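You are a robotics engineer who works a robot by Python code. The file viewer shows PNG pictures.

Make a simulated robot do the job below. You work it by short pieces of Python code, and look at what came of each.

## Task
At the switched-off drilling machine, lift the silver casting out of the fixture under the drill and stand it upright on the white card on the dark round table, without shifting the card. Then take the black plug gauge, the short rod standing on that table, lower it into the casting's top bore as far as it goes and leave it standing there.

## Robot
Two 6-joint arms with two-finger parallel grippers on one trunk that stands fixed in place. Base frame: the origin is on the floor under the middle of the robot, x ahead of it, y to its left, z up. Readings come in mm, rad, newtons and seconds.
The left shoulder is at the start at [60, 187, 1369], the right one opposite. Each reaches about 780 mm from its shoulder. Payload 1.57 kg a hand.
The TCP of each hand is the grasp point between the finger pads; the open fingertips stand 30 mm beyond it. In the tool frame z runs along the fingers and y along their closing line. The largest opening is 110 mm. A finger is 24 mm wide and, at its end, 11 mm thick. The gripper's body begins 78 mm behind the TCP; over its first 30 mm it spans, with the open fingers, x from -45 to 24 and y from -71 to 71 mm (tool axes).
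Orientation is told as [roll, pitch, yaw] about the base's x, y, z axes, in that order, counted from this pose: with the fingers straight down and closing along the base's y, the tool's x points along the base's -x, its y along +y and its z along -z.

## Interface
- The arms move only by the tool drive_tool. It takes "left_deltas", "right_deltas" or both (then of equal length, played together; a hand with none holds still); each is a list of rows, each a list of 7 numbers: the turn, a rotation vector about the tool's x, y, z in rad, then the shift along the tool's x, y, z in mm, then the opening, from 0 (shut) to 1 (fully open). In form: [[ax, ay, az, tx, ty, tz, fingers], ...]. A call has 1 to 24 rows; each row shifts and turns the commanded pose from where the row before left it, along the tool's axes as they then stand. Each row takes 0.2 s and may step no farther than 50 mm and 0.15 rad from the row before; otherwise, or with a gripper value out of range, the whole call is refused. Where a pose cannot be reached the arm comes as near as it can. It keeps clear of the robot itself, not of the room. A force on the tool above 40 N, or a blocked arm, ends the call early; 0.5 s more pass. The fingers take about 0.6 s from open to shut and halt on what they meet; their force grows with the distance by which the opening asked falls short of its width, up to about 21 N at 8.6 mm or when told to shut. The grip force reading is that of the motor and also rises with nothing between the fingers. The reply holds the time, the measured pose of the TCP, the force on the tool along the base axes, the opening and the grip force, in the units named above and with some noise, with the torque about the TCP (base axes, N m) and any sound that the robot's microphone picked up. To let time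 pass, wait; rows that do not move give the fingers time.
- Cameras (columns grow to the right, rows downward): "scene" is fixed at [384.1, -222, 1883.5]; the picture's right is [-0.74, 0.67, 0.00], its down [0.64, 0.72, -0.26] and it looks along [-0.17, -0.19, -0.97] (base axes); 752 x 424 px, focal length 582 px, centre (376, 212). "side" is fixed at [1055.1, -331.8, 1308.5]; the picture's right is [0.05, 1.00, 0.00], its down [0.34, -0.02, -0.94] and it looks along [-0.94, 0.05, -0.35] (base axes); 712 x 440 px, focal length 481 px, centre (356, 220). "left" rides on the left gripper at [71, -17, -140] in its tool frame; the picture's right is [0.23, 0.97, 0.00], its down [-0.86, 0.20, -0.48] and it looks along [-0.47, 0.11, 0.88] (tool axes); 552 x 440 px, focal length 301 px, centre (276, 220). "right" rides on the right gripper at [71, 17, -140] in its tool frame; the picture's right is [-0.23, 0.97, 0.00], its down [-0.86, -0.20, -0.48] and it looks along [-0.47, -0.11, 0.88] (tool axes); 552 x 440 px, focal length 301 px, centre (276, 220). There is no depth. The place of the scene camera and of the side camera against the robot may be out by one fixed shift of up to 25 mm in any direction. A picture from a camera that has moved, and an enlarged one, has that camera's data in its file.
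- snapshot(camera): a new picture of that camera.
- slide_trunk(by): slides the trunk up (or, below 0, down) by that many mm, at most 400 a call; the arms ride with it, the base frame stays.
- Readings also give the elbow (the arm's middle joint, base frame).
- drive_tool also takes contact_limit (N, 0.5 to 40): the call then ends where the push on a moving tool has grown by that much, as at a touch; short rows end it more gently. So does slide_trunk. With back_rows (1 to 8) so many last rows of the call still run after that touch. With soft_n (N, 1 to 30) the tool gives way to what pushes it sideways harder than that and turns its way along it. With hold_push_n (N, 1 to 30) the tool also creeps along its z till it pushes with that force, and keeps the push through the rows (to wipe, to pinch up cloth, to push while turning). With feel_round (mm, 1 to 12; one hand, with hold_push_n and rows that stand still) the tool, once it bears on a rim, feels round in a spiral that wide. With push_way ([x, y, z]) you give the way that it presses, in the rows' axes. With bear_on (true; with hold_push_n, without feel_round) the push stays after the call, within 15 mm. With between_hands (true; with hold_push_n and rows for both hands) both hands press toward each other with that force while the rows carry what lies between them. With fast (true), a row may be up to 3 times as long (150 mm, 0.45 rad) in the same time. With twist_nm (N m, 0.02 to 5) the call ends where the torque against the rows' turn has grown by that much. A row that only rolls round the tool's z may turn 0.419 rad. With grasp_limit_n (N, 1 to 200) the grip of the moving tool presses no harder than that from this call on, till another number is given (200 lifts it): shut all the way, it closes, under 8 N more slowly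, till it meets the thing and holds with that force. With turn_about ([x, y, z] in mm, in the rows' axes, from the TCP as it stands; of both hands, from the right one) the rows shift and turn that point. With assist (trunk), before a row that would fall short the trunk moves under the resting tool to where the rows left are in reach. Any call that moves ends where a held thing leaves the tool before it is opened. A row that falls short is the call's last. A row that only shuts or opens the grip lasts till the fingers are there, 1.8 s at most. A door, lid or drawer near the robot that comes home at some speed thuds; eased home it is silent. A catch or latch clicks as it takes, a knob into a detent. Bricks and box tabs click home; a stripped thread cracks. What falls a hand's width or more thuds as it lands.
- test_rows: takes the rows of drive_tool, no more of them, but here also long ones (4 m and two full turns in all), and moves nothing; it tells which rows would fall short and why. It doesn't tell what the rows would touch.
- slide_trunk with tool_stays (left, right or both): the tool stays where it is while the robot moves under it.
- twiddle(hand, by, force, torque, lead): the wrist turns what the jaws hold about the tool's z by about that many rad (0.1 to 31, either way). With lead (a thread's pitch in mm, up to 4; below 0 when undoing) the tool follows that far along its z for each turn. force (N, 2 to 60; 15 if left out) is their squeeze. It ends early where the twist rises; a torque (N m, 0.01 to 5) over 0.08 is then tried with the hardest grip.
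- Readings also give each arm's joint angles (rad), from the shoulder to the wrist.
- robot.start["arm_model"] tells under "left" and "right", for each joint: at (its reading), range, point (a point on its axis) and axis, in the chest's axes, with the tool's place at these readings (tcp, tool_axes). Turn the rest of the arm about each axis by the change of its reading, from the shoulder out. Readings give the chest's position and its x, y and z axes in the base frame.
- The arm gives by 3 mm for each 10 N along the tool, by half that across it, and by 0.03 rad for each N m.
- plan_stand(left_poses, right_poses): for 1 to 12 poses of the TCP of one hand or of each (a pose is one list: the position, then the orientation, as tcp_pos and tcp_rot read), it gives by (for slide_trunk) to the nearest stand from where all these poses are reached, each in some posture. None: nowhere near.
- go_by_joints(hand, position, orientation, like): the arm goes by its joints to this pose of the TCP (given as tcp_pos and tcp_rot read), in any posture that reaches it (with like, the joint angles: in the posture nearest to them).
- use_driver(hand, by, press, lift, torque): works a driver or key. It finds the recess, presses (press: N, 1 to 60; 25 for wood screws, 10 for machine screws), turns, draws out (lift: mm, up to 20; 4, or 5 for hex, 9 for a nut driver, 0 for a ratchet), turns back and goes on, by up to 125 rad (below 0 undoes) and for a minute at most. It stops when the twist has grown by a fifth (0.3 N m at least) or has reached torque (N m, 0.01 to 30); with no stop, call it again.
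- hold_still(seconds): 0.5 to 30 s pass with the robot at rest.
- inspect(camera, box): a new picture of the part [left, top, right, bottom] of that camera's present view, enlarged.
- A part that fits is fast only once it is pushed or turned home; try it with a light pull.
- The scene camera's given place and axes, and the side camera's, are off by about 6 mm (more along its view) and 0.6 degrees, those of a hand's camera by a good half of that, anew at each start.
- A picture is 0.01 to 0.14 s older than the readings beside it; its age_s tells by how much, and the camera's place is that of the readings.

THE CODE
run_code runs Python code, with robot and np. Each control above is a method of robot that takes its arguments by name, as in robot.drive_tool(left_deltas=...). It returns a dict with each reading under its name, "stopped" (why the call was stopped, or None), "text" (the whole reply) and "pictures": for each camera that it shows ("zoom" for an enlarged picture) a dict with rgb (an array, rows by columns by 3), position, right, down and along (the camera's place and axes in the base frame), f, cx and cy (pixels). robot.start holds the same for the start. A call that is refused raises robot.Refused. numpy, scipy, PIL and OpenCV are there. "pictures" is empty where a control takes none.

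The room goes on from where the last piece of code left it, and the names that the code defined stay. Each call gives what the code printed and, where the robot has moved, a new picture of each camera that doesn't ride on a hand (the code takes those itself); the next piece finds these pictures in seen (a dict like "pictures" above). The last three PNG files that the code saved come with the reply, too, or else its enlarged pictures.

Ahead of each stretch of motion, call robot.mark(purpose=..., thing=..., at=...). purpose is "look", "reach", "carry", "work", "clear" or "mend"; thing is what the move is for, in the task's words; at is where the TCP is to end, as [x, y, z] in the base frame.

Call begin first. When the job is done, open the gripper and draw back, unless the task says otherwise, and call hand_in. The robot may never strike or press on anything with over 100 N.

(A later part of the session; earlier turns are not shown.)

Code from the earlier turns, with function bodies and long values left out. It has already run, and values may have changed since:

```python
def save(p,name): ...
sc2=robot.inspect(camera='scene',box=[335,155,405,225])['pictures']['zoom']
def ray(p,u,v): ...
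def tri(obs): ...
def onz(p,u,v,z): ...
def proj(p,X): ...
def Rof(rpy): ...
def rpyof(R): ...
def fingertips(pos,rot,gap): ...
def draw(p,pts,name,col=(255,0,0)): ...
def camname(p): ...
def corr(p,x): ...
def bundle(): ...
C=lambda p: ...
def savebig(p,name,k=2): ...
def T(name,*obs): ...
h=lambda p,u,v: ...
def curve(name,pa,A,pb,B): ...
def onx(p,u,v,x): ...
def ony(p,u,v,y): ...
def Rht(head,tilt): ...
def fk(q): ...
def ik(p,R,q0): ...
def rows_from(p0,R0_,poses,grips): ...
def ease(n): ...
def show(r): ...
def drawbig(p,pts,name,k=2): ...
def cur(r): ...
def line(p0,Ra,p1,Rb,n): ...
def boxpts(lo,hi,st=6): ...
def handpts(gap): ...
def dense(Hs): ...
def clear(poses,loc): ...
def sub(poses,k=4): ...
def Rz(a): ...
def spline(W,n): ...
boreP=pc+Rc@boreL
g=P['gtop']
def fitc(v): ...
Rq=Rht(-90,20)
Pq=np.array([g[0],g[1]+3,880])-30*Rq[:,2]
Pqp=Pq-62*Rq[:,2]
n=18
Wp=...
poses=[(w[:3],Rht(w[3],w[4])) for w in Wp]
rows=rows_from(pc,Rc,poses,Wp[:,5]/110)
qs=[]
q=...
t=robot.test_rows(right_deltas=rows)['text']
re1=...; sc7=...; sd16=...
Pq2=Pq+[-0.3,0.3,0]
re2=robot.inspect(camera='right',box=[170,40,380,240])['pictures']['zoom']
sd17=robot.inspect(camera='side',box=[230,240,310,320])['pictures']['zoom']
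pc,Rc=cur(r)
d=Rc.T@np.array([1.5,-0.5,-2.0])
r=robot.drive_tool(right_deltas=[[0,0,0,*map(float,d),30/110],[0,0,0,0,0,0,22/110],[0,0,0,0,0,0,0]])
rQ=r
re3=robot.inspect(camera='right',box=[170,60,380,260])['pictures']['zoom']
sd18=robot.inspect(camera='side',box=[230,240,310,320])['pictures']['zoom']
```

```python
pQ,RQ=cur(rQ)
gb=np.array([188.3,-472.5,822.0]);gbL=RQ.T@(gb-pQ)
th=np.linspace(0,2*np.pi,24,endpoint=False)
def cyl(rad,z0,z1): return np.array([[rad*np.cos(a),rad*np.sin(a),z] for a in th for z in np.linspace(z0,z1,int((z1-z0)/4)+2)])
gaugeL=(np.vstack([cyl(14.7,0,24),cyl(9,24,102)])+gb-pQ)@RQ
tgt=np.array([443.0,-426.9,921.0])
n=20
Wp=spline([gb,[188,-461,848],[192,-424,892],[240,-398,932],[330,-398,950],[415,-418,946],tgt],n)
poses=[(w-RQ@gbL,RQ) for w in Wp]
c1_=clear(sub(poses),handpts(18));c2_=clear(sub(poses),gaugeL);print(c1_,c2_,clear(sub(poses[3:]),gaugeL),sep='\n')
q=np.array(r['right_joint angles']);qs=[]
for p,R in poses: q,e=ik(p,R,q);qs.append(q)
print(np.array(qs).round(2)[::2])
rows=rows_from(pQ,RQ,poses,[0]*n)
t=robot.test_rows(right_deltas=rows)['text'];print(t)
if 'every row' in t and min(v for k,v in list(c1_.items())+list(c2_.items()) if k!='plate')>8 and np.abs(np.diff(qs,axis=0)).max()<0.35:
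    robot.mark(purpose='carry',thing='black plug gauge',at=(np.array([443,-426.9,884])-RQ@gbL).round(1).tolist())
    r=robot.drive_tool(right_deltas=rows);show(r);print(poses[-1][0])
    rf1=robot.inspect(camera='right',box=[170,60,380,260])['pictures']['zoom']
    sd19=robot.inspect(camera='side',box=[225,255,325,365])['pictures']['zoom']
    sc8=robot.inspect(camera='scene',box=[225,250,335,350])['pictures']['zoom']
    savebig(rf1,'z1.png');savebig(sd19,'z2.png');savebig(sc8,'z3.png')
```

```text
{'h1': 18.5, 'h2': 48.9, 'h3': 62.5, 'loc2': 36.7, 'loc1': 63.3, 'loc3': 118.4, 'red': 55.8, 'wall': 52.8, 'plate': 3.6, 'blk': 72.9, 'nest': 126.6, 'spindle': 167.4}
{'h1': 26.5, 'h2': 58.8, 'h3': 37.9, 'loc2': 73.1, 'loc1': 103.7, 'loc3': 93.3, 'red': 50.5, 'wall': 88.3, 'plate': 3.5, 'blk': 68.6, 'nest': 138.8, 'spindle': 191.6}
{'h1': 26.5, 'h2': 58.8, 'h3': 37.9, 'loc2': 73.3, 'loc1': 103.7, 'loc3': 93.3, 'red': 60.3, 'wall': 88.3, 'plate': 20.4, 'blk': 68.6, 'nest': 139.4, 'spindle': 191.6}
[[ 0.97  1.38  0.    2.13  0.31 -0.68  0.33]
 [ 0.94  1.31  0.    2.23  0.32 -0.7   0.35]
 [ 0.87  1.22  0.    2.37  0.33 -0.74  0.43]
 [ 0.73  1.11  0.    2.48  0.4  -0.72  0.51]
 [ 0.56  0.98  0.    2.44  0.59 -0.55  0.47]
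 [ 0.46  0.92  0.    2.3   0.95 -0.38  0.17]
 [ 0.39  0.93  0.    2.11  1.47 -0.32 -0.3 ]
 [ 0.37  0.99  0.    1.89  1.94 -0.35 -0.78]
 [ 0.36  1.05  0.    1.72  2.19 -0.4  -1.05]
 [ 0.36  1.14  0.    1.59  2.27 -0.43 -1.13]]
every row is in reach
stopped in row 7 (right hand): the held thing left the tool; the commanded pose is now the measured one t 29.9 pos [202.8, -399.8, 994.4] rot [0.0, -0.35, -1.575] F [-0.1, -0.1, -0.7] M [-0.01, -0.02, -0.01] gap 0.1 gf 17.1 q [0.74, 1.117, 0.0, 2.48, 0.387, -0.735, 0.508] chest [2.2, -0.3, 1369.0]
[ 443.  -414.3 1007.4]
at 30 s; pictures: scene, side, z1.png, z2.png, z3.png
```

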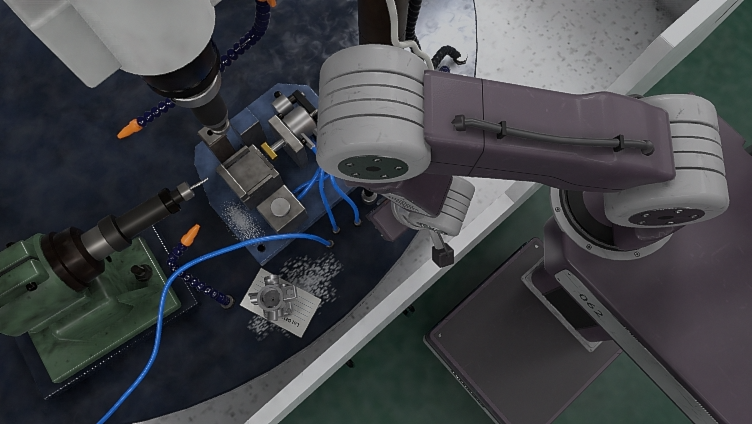

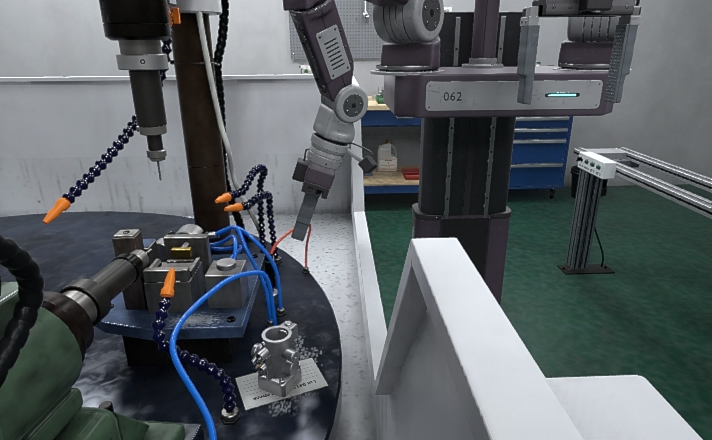

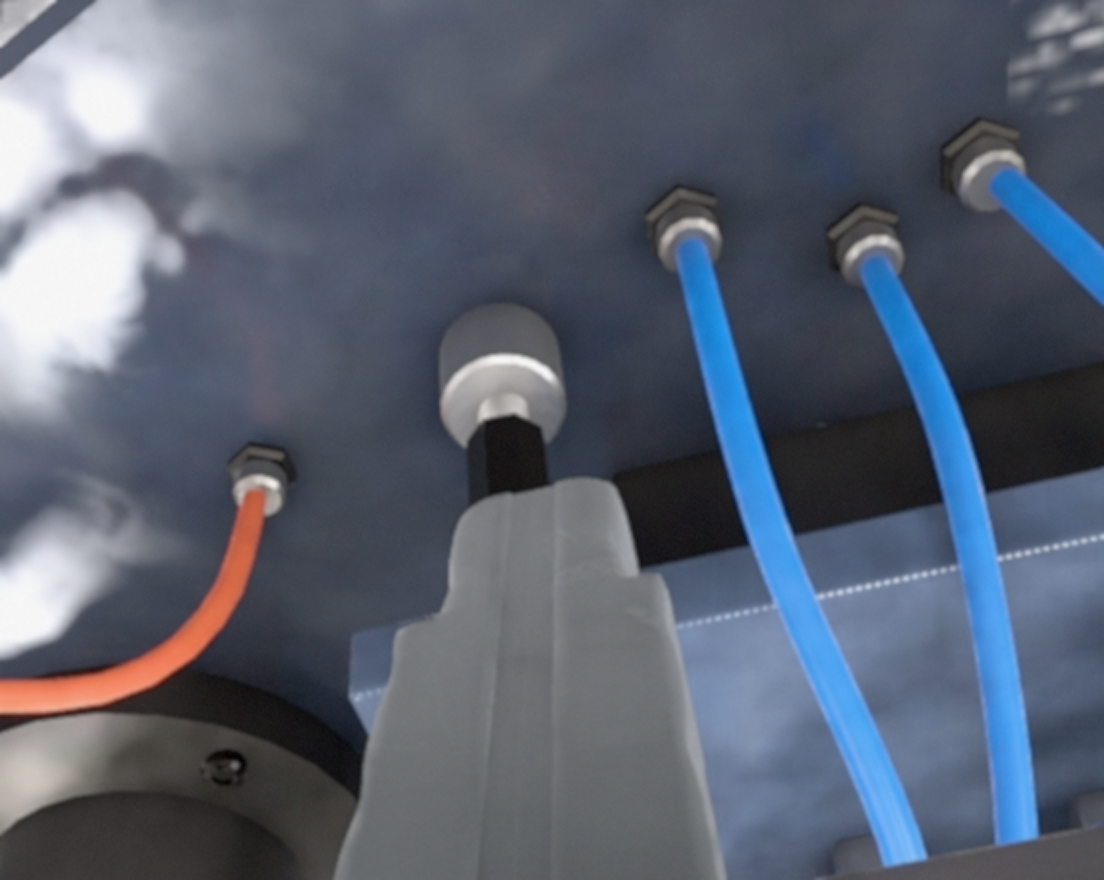

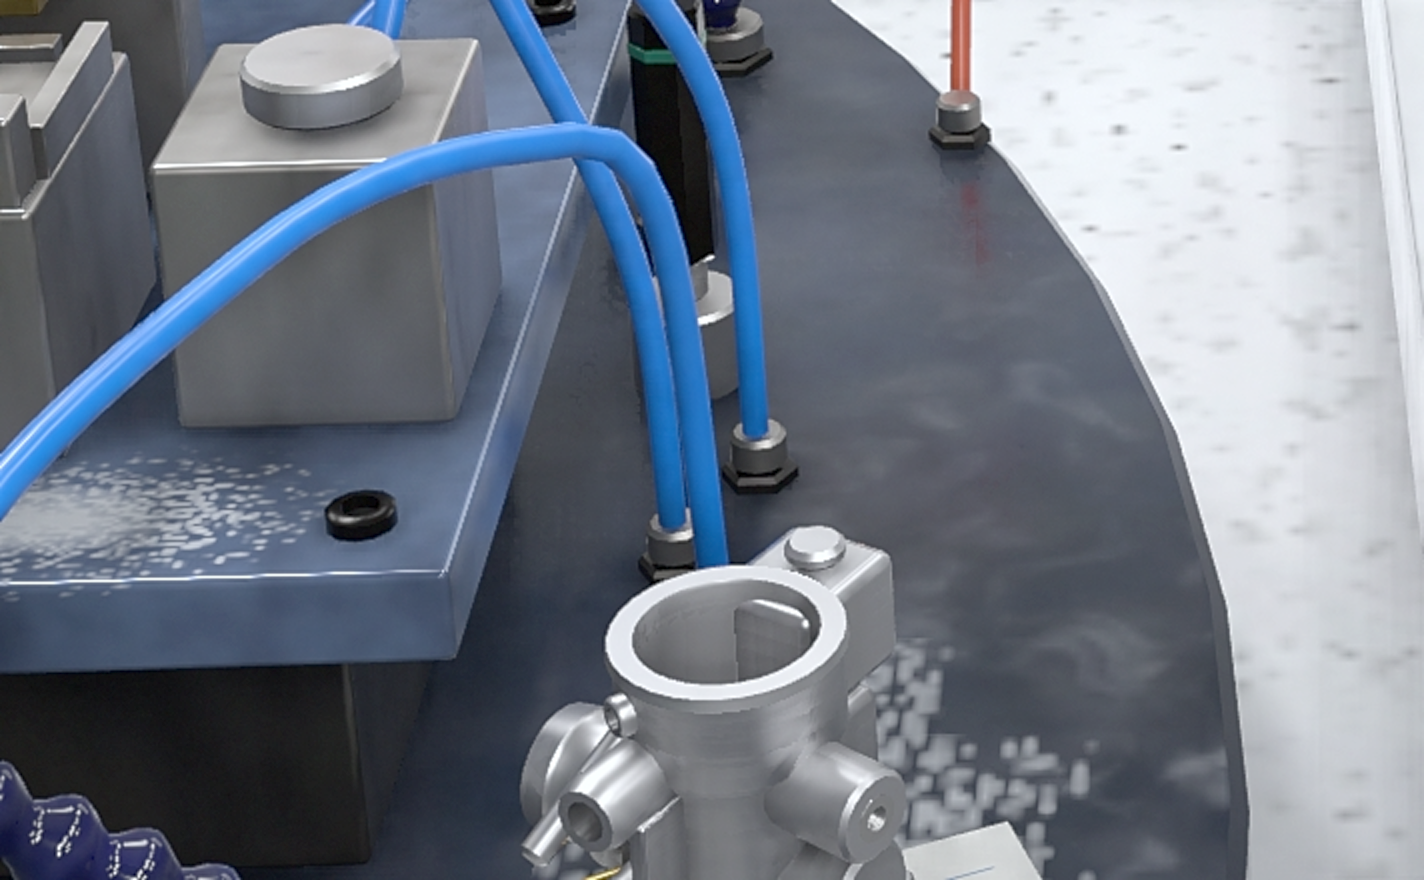

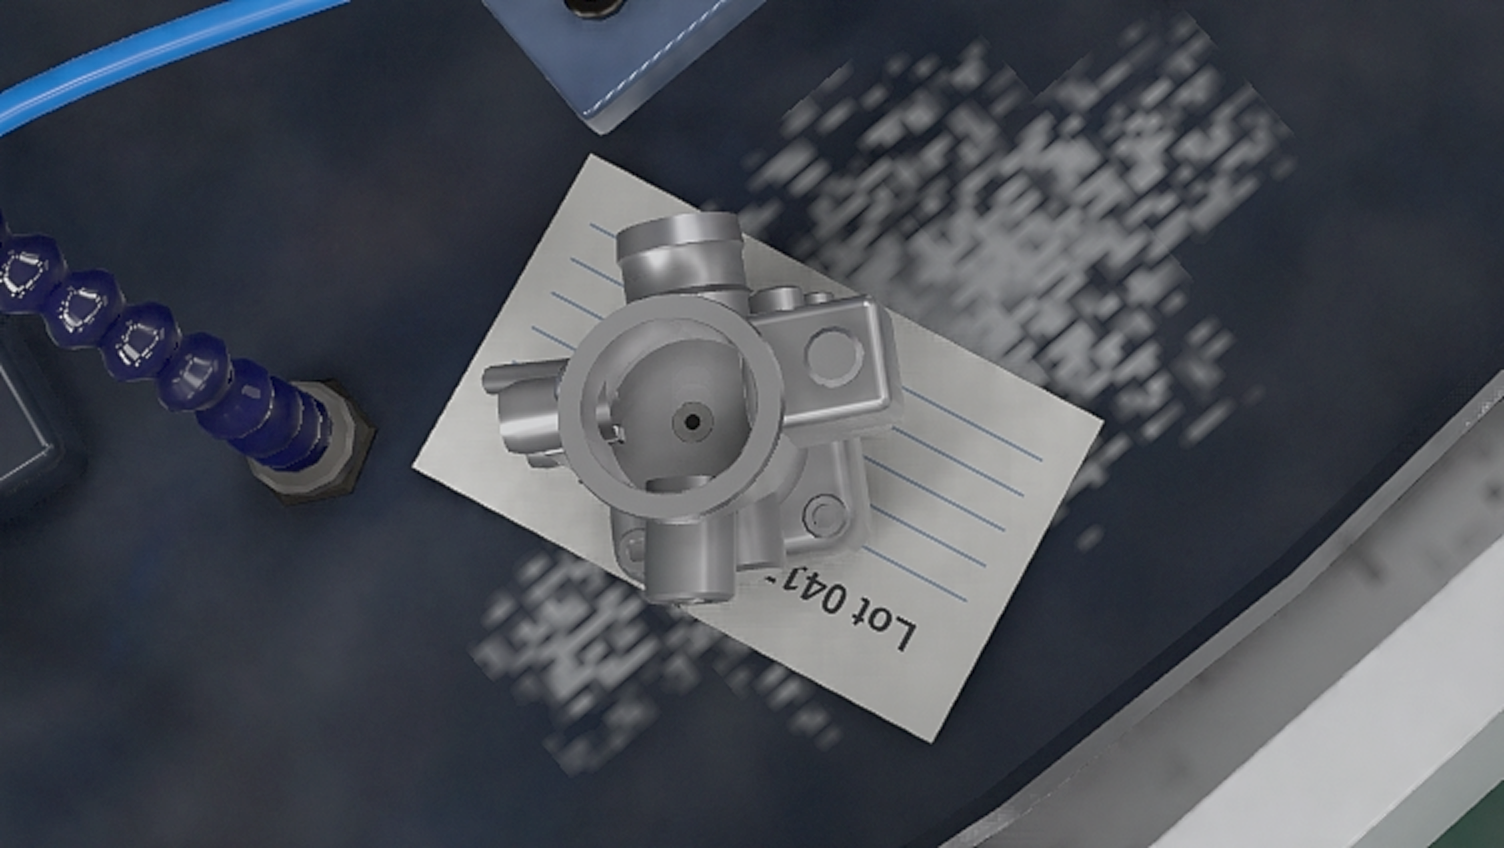

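```python
print(r['text'])
sd20=robot.inspect(camera='side',box=[230,240,310,320])['pictures']['zoom']
sc9=robot.inspect(camera='scene',box=[335,155,405,225])['pictures']['zoom']
savebig(sd20,'z1.png');savebig(sc9,'z2.png')
fa=fingertips(rQ['right_tcp_pos'],rQ['right_tcp_rot'],rQ['right_finger_gap']);print(fa.round(1))
drawbig(sd18,np.vstack([fa,[[188.2,-471.8,z] for z in (822,846,880,900,924)]]),'z3.png')
```

```text
time_s: 29.9
left_tcp_pos: [408.1, -18.4, 1269.5]
left_tcp_rot: [0.0, -0.001, 0.001]
left_force: [0.2, 0.7, -0.4]
left_ft_torque: [0.01, 0.01, 0.04]
left_finger_gap: 110.0
left_grip_force: 0.1
left_joint angles: [-0.536, 0.496, 0.0, 1.578, -0.002, 1.066, 0.539]
left_elbow: [203.7, 104.3, 1604.4]
right_tcp_pos: [202.8, -399.8, 994.4]
right_tcp_rot: [0.0, -0.35, -1.575]
right_force: [-0.1, -0.1, -0.7]
right_ft_torque: [-0.01, -0.02, -0.01]
right_finger_gap: 0.1
right_grip_force: 17.1
right_joint angles: [0.74, 1.117, 0.0, 2.48, 0.387, -0.735, 0.508]
right_elbow: [259.4, -369.5, 1462.1]
right joints allow a turn about the tool's z of: [2.443, -3.491]
trunk travel left (down, up): [-897.0, 93.0]
chest position: [2.2, -0.3, 1369.0]
chest axes: [[1.0, -0.0001, -0.0012], [0.0001, 1.0, 0.0006], [0.0012, -0.0006, 1.0]]
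stopped in row 7 (right hand): the held thing left the tool; the commanded pose is now the measured one
[[ 179.3 -481.4  884.3]
 [ 168.3 -481.4  884.3]
 [ 179.4 -458.8  876.1]
 [ 168.4 -458.8  876.1]
 [ 197.1 -481.4  884.3]
 [ 208.1 -481.4  884.3]
 [ 197.2 -458.8  876.1]
 [ 208.2 -458.8  876.1]]
at 30 s; pictures: z1.png, z2.png, z3.png
```

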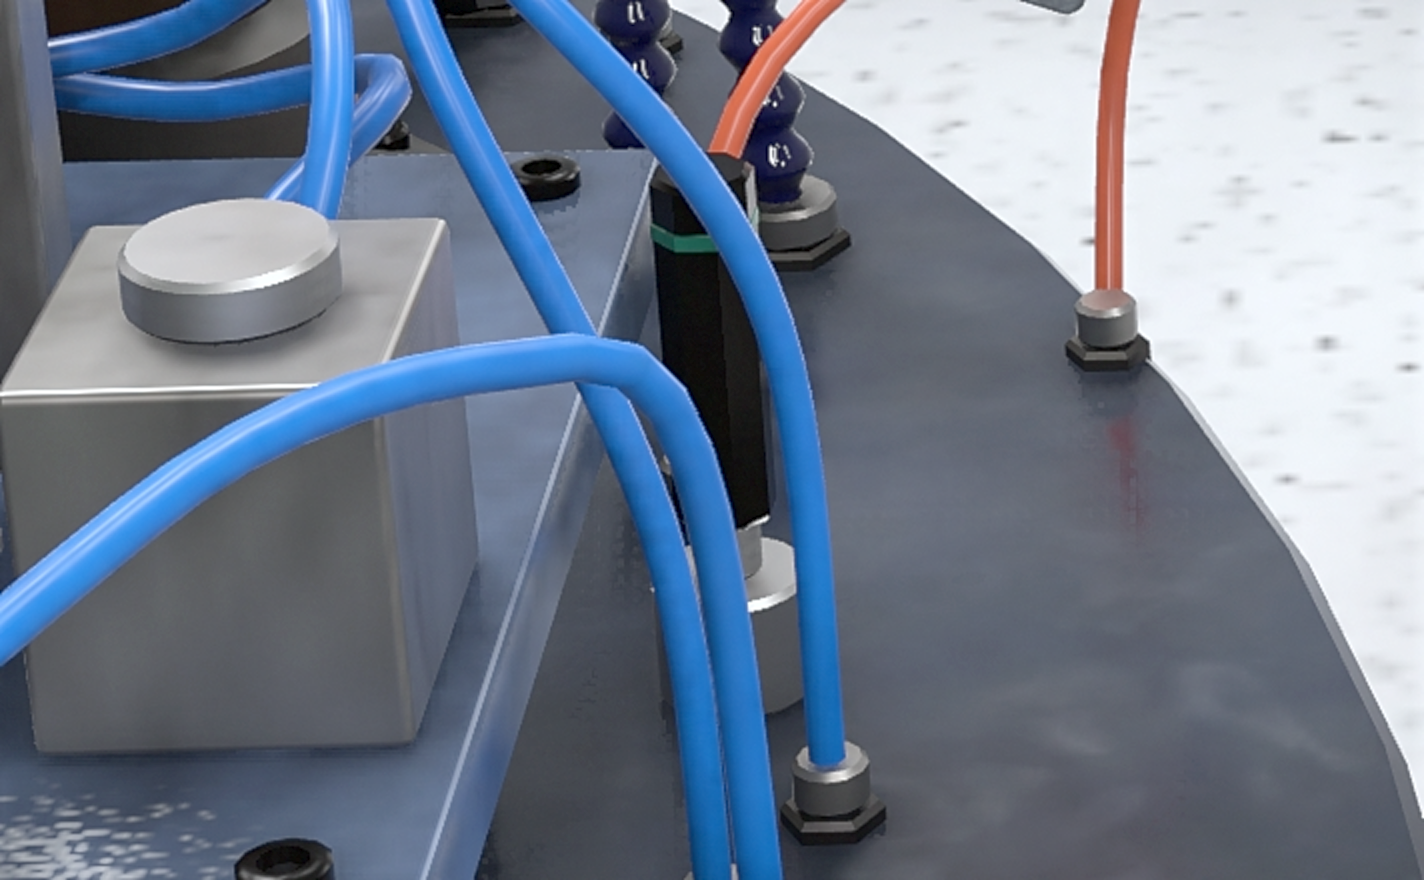

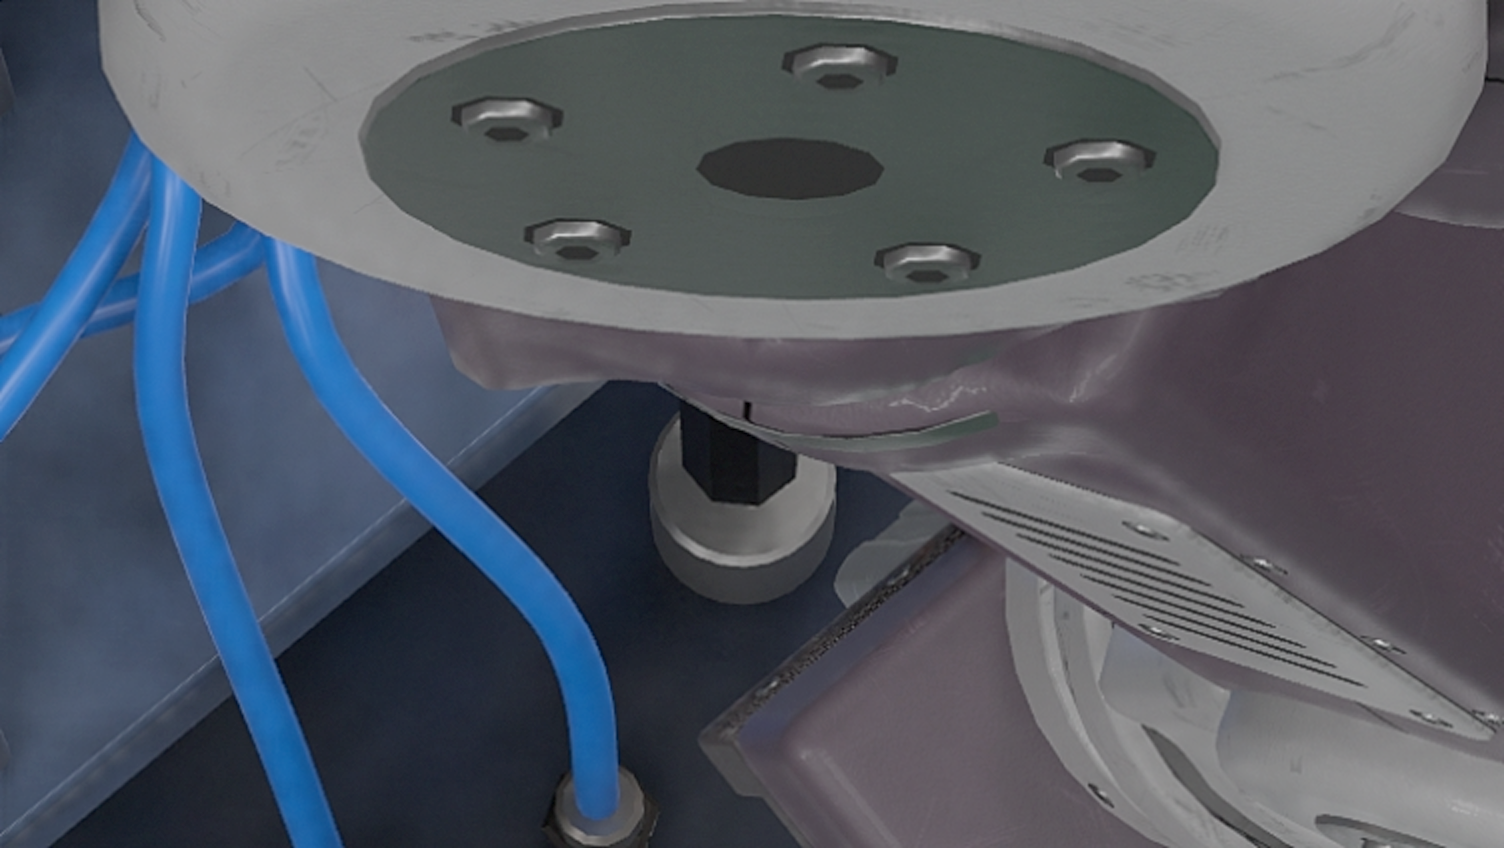

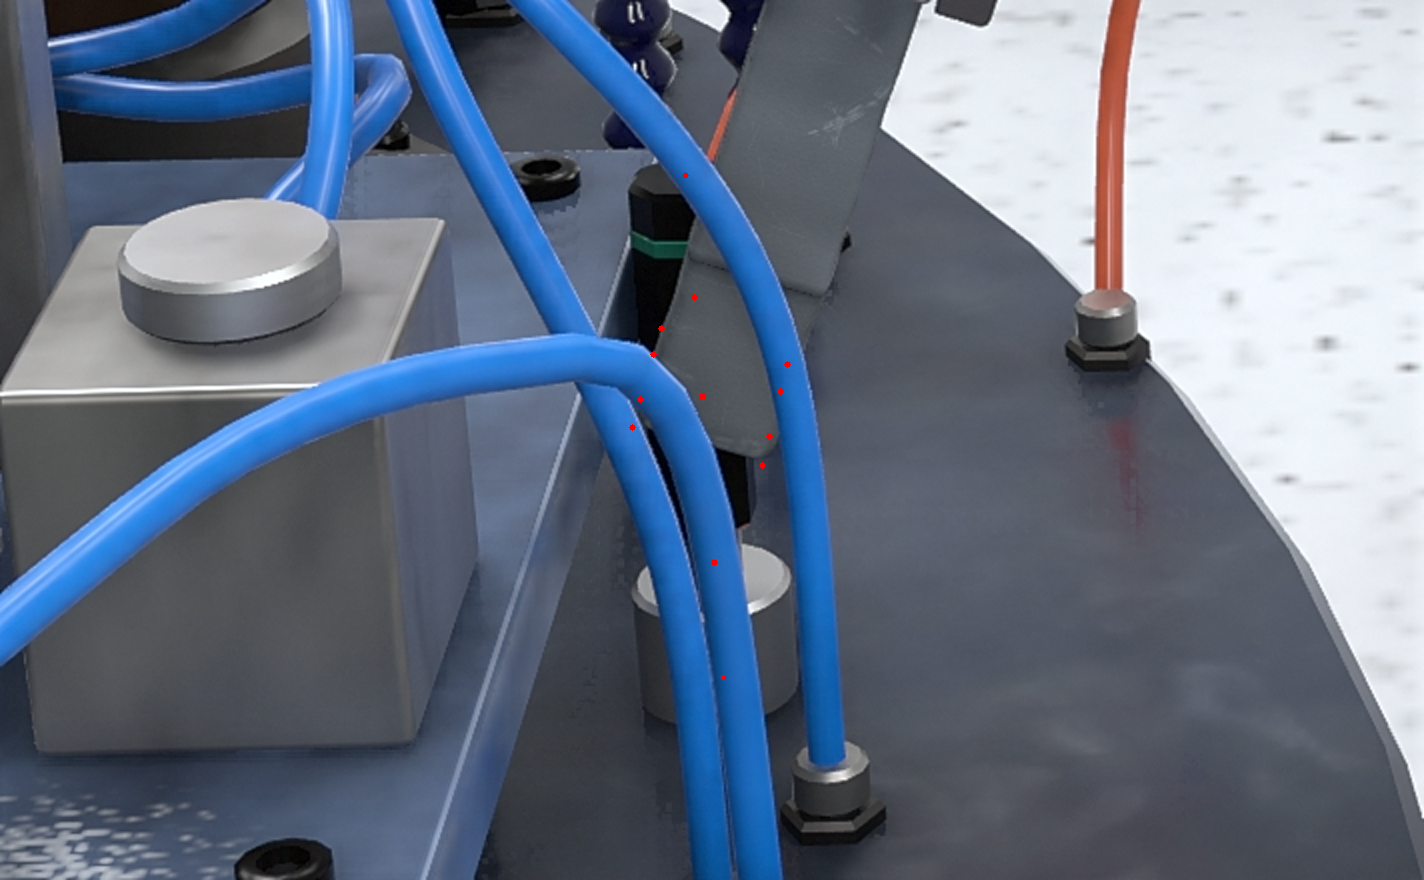

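```python
g2=g+np.r_[(onz(C(sc9),371,301.5,822)-onz(C(sc2),363.5,298,822))[:2],0];print(g2)
for tl in (6,8,10,12,14):
    for zt in (868,874,880):
        R=Rht(-90,tl);y892=-479.0+12/np.cos(np.radians(tl));tip=np.array([g2[0],y892-(892-zt)*np.tan(np.radians(tl)),zt]);p=tip-30*R[:,2]
        cl=clear([(p-s*R[:,2],R) for s in np.arange(0,70,4)],handpts(36))
        print(tl,zt,tip.round(1),p.round(1),{k:v for k,v in cl.items() if v<35})
```

```text
[ 187.12155558 -469.43416116  923.86264036]
6 868 [ 187.1 -469.5  868. ] [ 187.1 -466.3  897.8] {'h1': -0.9, 'h2': 22.1, 'loc2': 9.0, 'loc1': 31.2, 'plate': 2.8}
6 874 [ 187.1 -468.8  874. ] [ 187.1 -465.7  903.8] {'h1': 0.2, 'h2': 22.7, 'loc2': 9.0, 'loc1': 31.2, 'plate': 3.0}
6 880 [ 187.1 -468.2  880. ] [ 187.1 -465.1  909.8] {'h1': 4.1, 'h2': 23.7, 'loc2': 9.0, 'loc1': 31.2, 'plate': 3.0}
8 868 [ 187.1 -470.3  868. ] [ 187.1 -466.1  897.7] {'h1': -0.6, 'h2': 24.1, 'loc2': 13.0, 'plate': 3.0}
8 874 [ 187.1 -469.4  874. ] [ 187.1 -465.2  903.7] {'h1': 2.3, 'h2': 25.1, 'loc2': 13.0, 'plate': 3.0}
8 880 [ 187.1 -468.6  880. ] [ 187.1 -464.4  909.7] {'h1': 6.7, 'h2': 26.5, 'loc2': 13.0, 'plate': 3.0}
10 868 [ 187.1 -471.   868. ] [ 187.1 -465.8  897.5] {'h1': 0.5, 'h2': 26.2, 'loc2': 17.0, 'plate': 3.0}
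10 874 [ 187.1 -470.   874. ] [ 187.1 -464.8  903.5] {'h1': 4.7, 'h2': 27.6, 'loc2': 17.0, 'plate': 3.0}
10 880 [ 187.1 -468.9  880. ] [ 187.1 -463.7  909.5] {'h1': 9.3, 'h2': 29.5, 'loc2': 17.0, 'plate': 3.0}
12 868 [ 187.1 -471.8  868. ] [ 187.1 -465.6  897.3] {'h1': 2.5, 'h2': 28.4, 'loc2': 20.9, 'plate': 2.9}
12 874 [ 187.1 -470.6  874. ] [ 187.1 -464.3  903.3] {'h1': 7.2, 'h2': 30.2, 'loc2': 20.9, 'plate': 3.0}
12 880 [ 187.1 -469.3  880. ] [ 187.1 -463.   909.3] {'h1': 9.9, 'h2': 32.4, 'loc2': 20.9, 'plate': 3.0}
14 868 [ 187.1 -472.6  868. ] [ 187.1 -465.4  897.1] {'h1': 4.7, 'h2': 30.6, 'loc2': 24.7, 'plate': 2.9}
14 874 [ 187.1 -471.1  874. ] [ 187.1 -463.9  903.1] {'h1': 9.5, 'h2': 32.8, 'loc2': 24.7, 'plate': 2.9}
14 880 [ 187.1 -469.6  880. ] [ 187.1 -462.4  909.1] {'h1': 9.9, 'loc2': 24.7, 'plate': 2.9}
at 30 s; pictures: none, as the robot has not moved
```

```python
Rq=Rht(-90,12);Pq=np.array([187.3,-470.8,873])-30*Rq[:,2];Pqp=Pq-64*Rq[:,2]
robot.mark(purpose='mend',thing='black plug gauge',at=Pq.round(1).tolist())
pc,Rc=cur(r)
Wp=spline([[*pc,20],[192,-432,984,14.5],[*Pqp,12]],7)
poses=[(w[:3],Rht(-90,w[3])) for w in Wp]
print(clear(sub(poses),handpts(36)))
r=robot.drive_tool(right_deltas=rows_from(pc,Rc,poses,[20/110]+[36/110]*6));show(r);print(Pqp,rpyof(Rq))
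rg1=robot.inspect(camera='right',box=[170,60,380,260])['pictures']['zoom']
sd21=robot.inspect(camera='side',box=[230,220,320,320])['pictures']['zoom']
fa=fingertips(r['right_tcp_pos'],r['right_tcp_rot'],r['right_finger_gap'])
drawbig(rg1,np.vstack([fa,g2]),'z1.png');drawbig(sd21,np.vstack([fa,g2]),'z2.png')
```

```text
{'h1': 17.8, 'h2': 50.2, 'h3': 99.9, 'loc2': 42.9, 'loc1': 49.9, 'loc3': 221.8, 'red': 68.9, 'wall': 102.8, 'plate': 29.1, 'blk': 87.7, 'nest': 127.9, 'spindle': 157.8}
None t 31.6 pos [184.8, -451.1, 964.5] rot [0.003, -0.21, -1.573] F [0.2, -0.3, 0.0] M [0.02, 0.0, 0.01] gap 36.3 gf 0.0 q [1.042, 1.148, 0.0, 2.238, 0.243, -0.44, 0.298] chest [0.4, -2.2, 1368.2]
[ 187.3        -451.25630106  964.94587447] [ 0.         -0.20943951 -1.57079633]
at 32 s; pictures: scene, side, z1.png, z2.png
```

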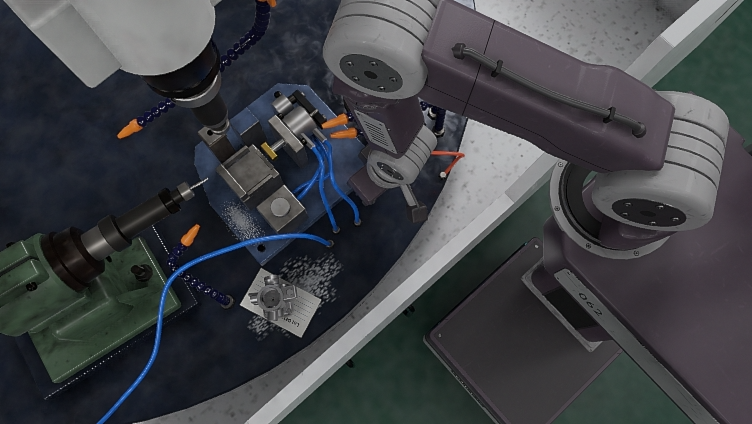

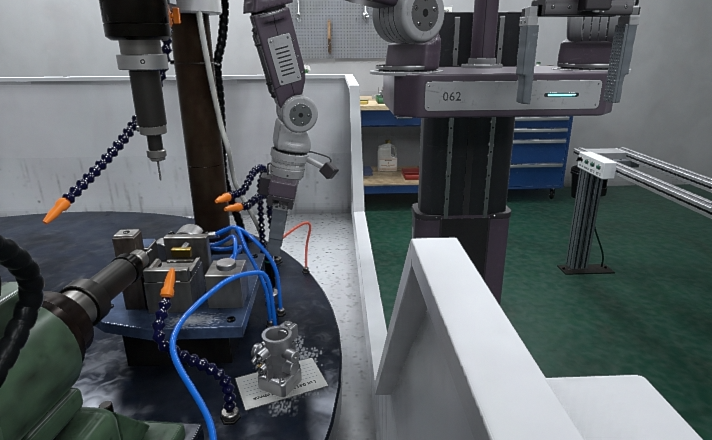

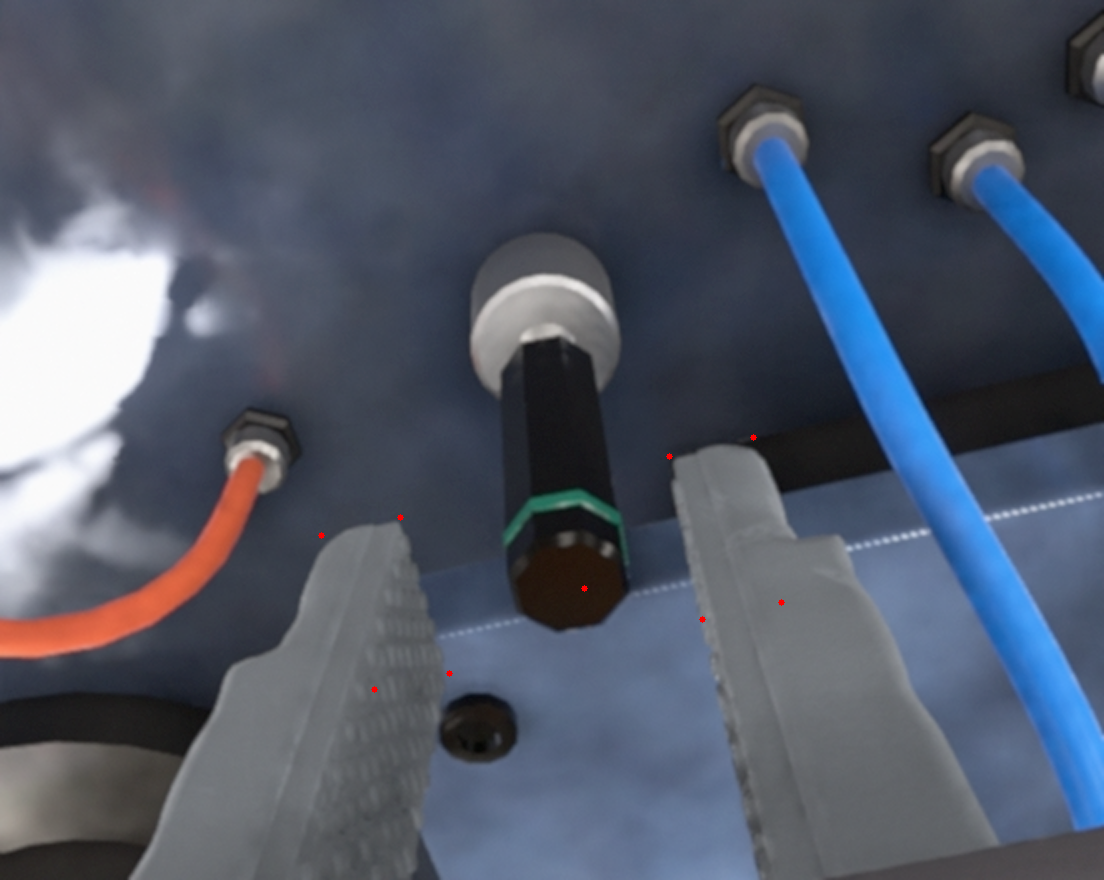

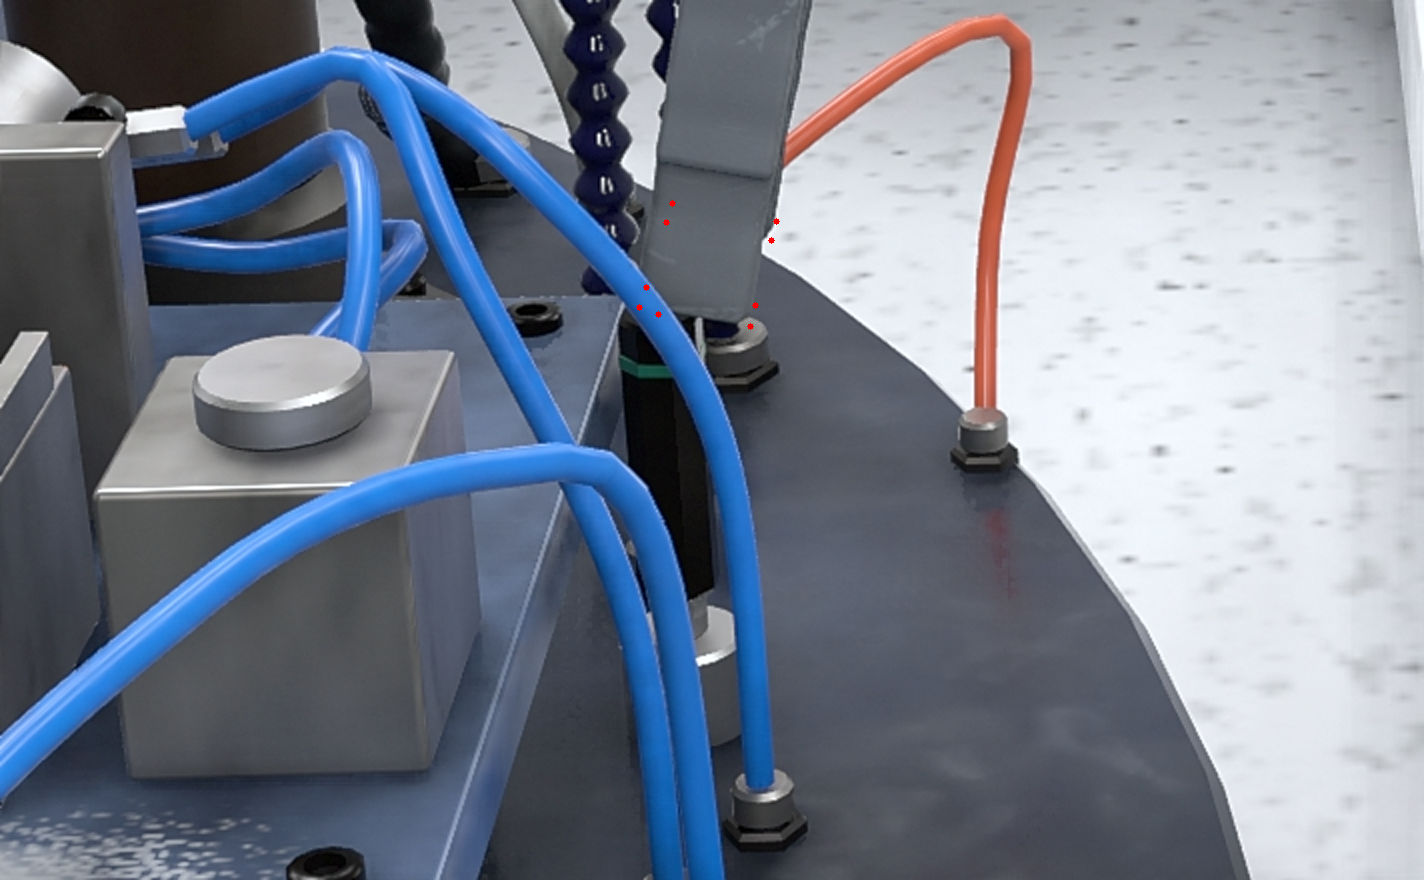

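```python
pc,Rc=cur(r)
Pq2=np.array([185.8,Pq[1],Pq[2]-1])
r=robot.drive_tool(right_deltas=rows_from(pc,Rc,line(pc,Rc,Pq2,Rc,8),[36/110]*8),contact_limit=4);show(r);print(Pq2)
rg2=robot.inspect(camera='right',box=[170,60,380,260])['pictures']['zoom']
savebig(rg2,'z1.png')
if r['stopped'] is None and abs(r['right_tcp_pos'][0]-186.2)<2:
    r=robot.drive_tool(right_deltas=[[0,0,0,0,0,0,28/110],[0,0,0,0,0,0,22/110],[0,0,0,0,0,0,0]]);show(r)
    rQ=r
    rg3=robot.inspect(camera='right',box=[170,60,380,260])['pictures']['zoom']
    savebig(rg3,'z2.png')
sd22=robot.inspect(camera='side',box=[230,220,320,320])['pictures']['zoom'];savebig(sd22,'z3.png')
```

```text
None t 34.6 pos [186.6, -465.0, 902.3] rot [0.003, -0.21, -1.573] F [0.0, -0.5, -0.4] M [0.01, 0.0, -0.02] gap 36.3 gf 0.1 q [1.063, 1.372, 0.0, 2.012, 0.234, -0.442, 0.288] chest [0.4, -2.2, 1368.3]
[ 185.8        -464.56264928  901.34442802]
None t 35.8 pos [186.2, -464.6, 902.4] rot [-0.001, -0.205, -1.574] F [0.0, 0.6, 0.6] M [0.02, 0.02, -0.02] gap 17.3 gf 21.0 q [1.063, 1.372, 0.0, 2.012, 0.236, -0.435, 0.284] chest [0.3, -2.1, 1368.2]
at 36 s; pictures: scene, side, z1.png, z2.png, z3.png
```

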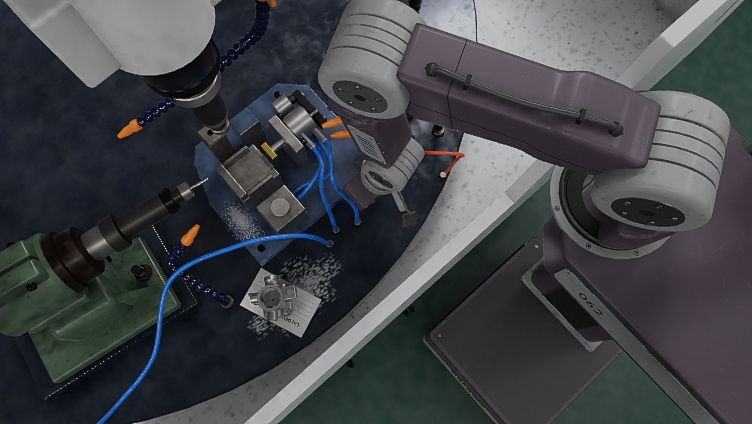

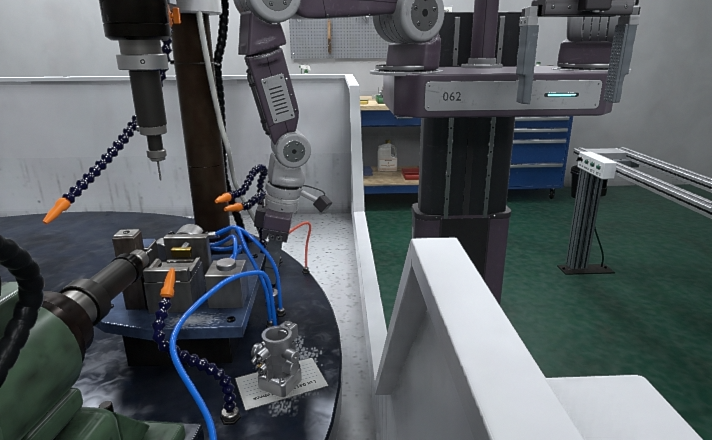

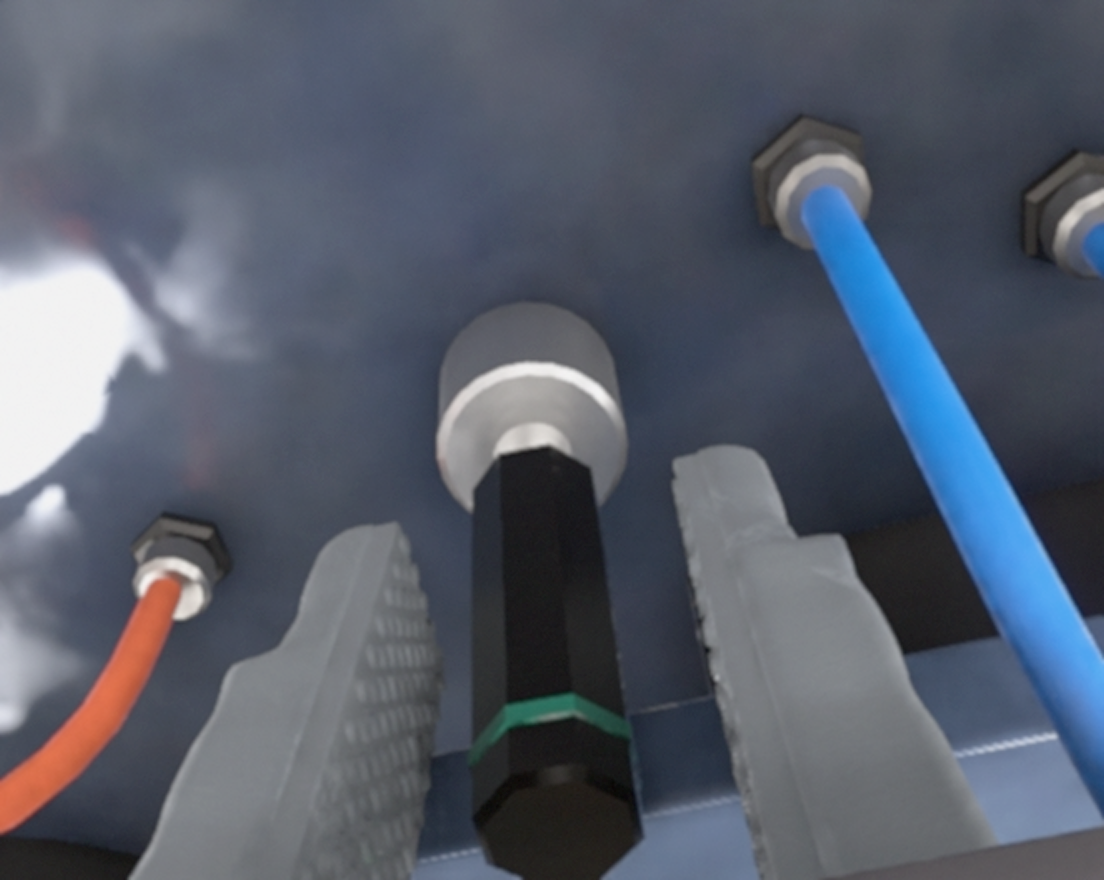

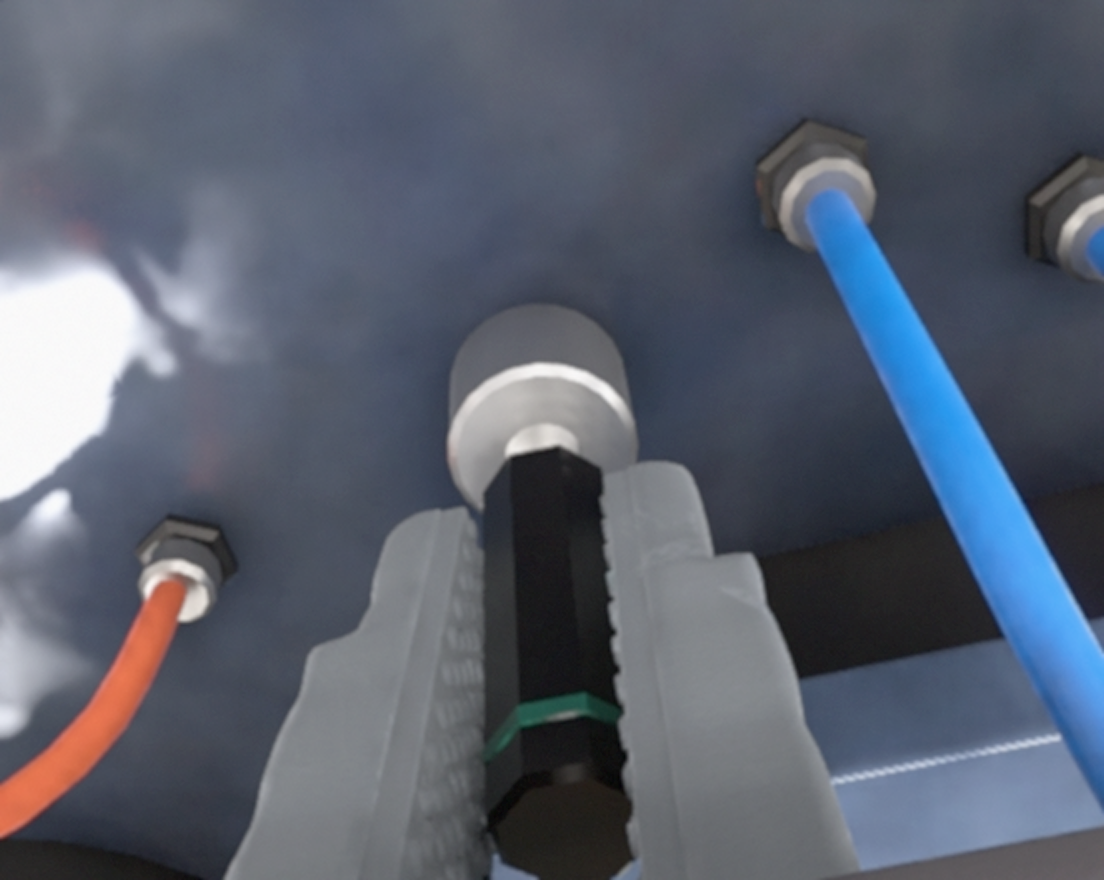

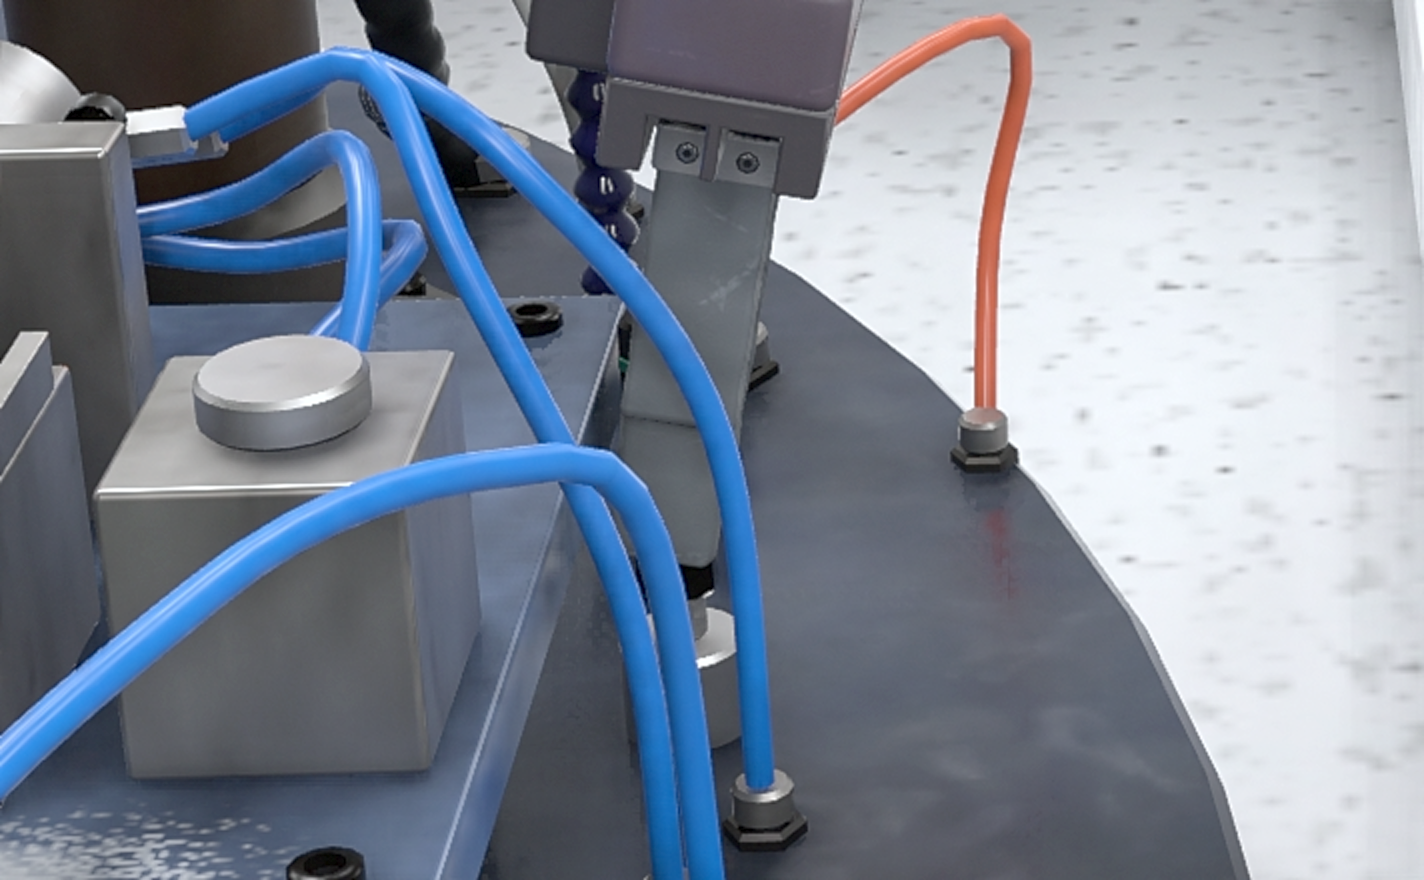

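```python
pQ,RQ=cur(rQ)
gb=np.array([186.3,-469.4,822.0]);gbL=RQ.T@(gb-pQ)
robot.mark(purpose='carry',thing='black plug gauge',at=(np.array([443,-426.9,884])-RQ@gbL).round(1).tolist())
r=robot.drive_tool(right_deltas=rows_from(pQ,RQ,line(pQ,RQ,pQ+[0,10,22],RQ,5),[0]*5),contact_limit=8);show(r)
rg4=robot.inspect(camera='right',box=[170,60,380,260])['pictures']['zoom'];savebig(rg4,'z1.png')
sd23=robot.inspect(camera='side',box=[230,220,320,320])['pictures']['zoom'];savebig(sd23,'z2.png')
```

```text
None t 37.4 pos [186.1, -455.9, 924.3] rot [0.002, -0.205, -1.572] F [0.1, 0.3, -1.9] M [0.0, 0.03, 0.03] gap 17.3 gf 20.9 q [1.044, 1.295, 0.0, 2.11, 0.236, -0.456, 0.307] chest [0.4, -2.3, 1368.2]
at 37 s; pictures: scene, side, z1.png, z2.png
```

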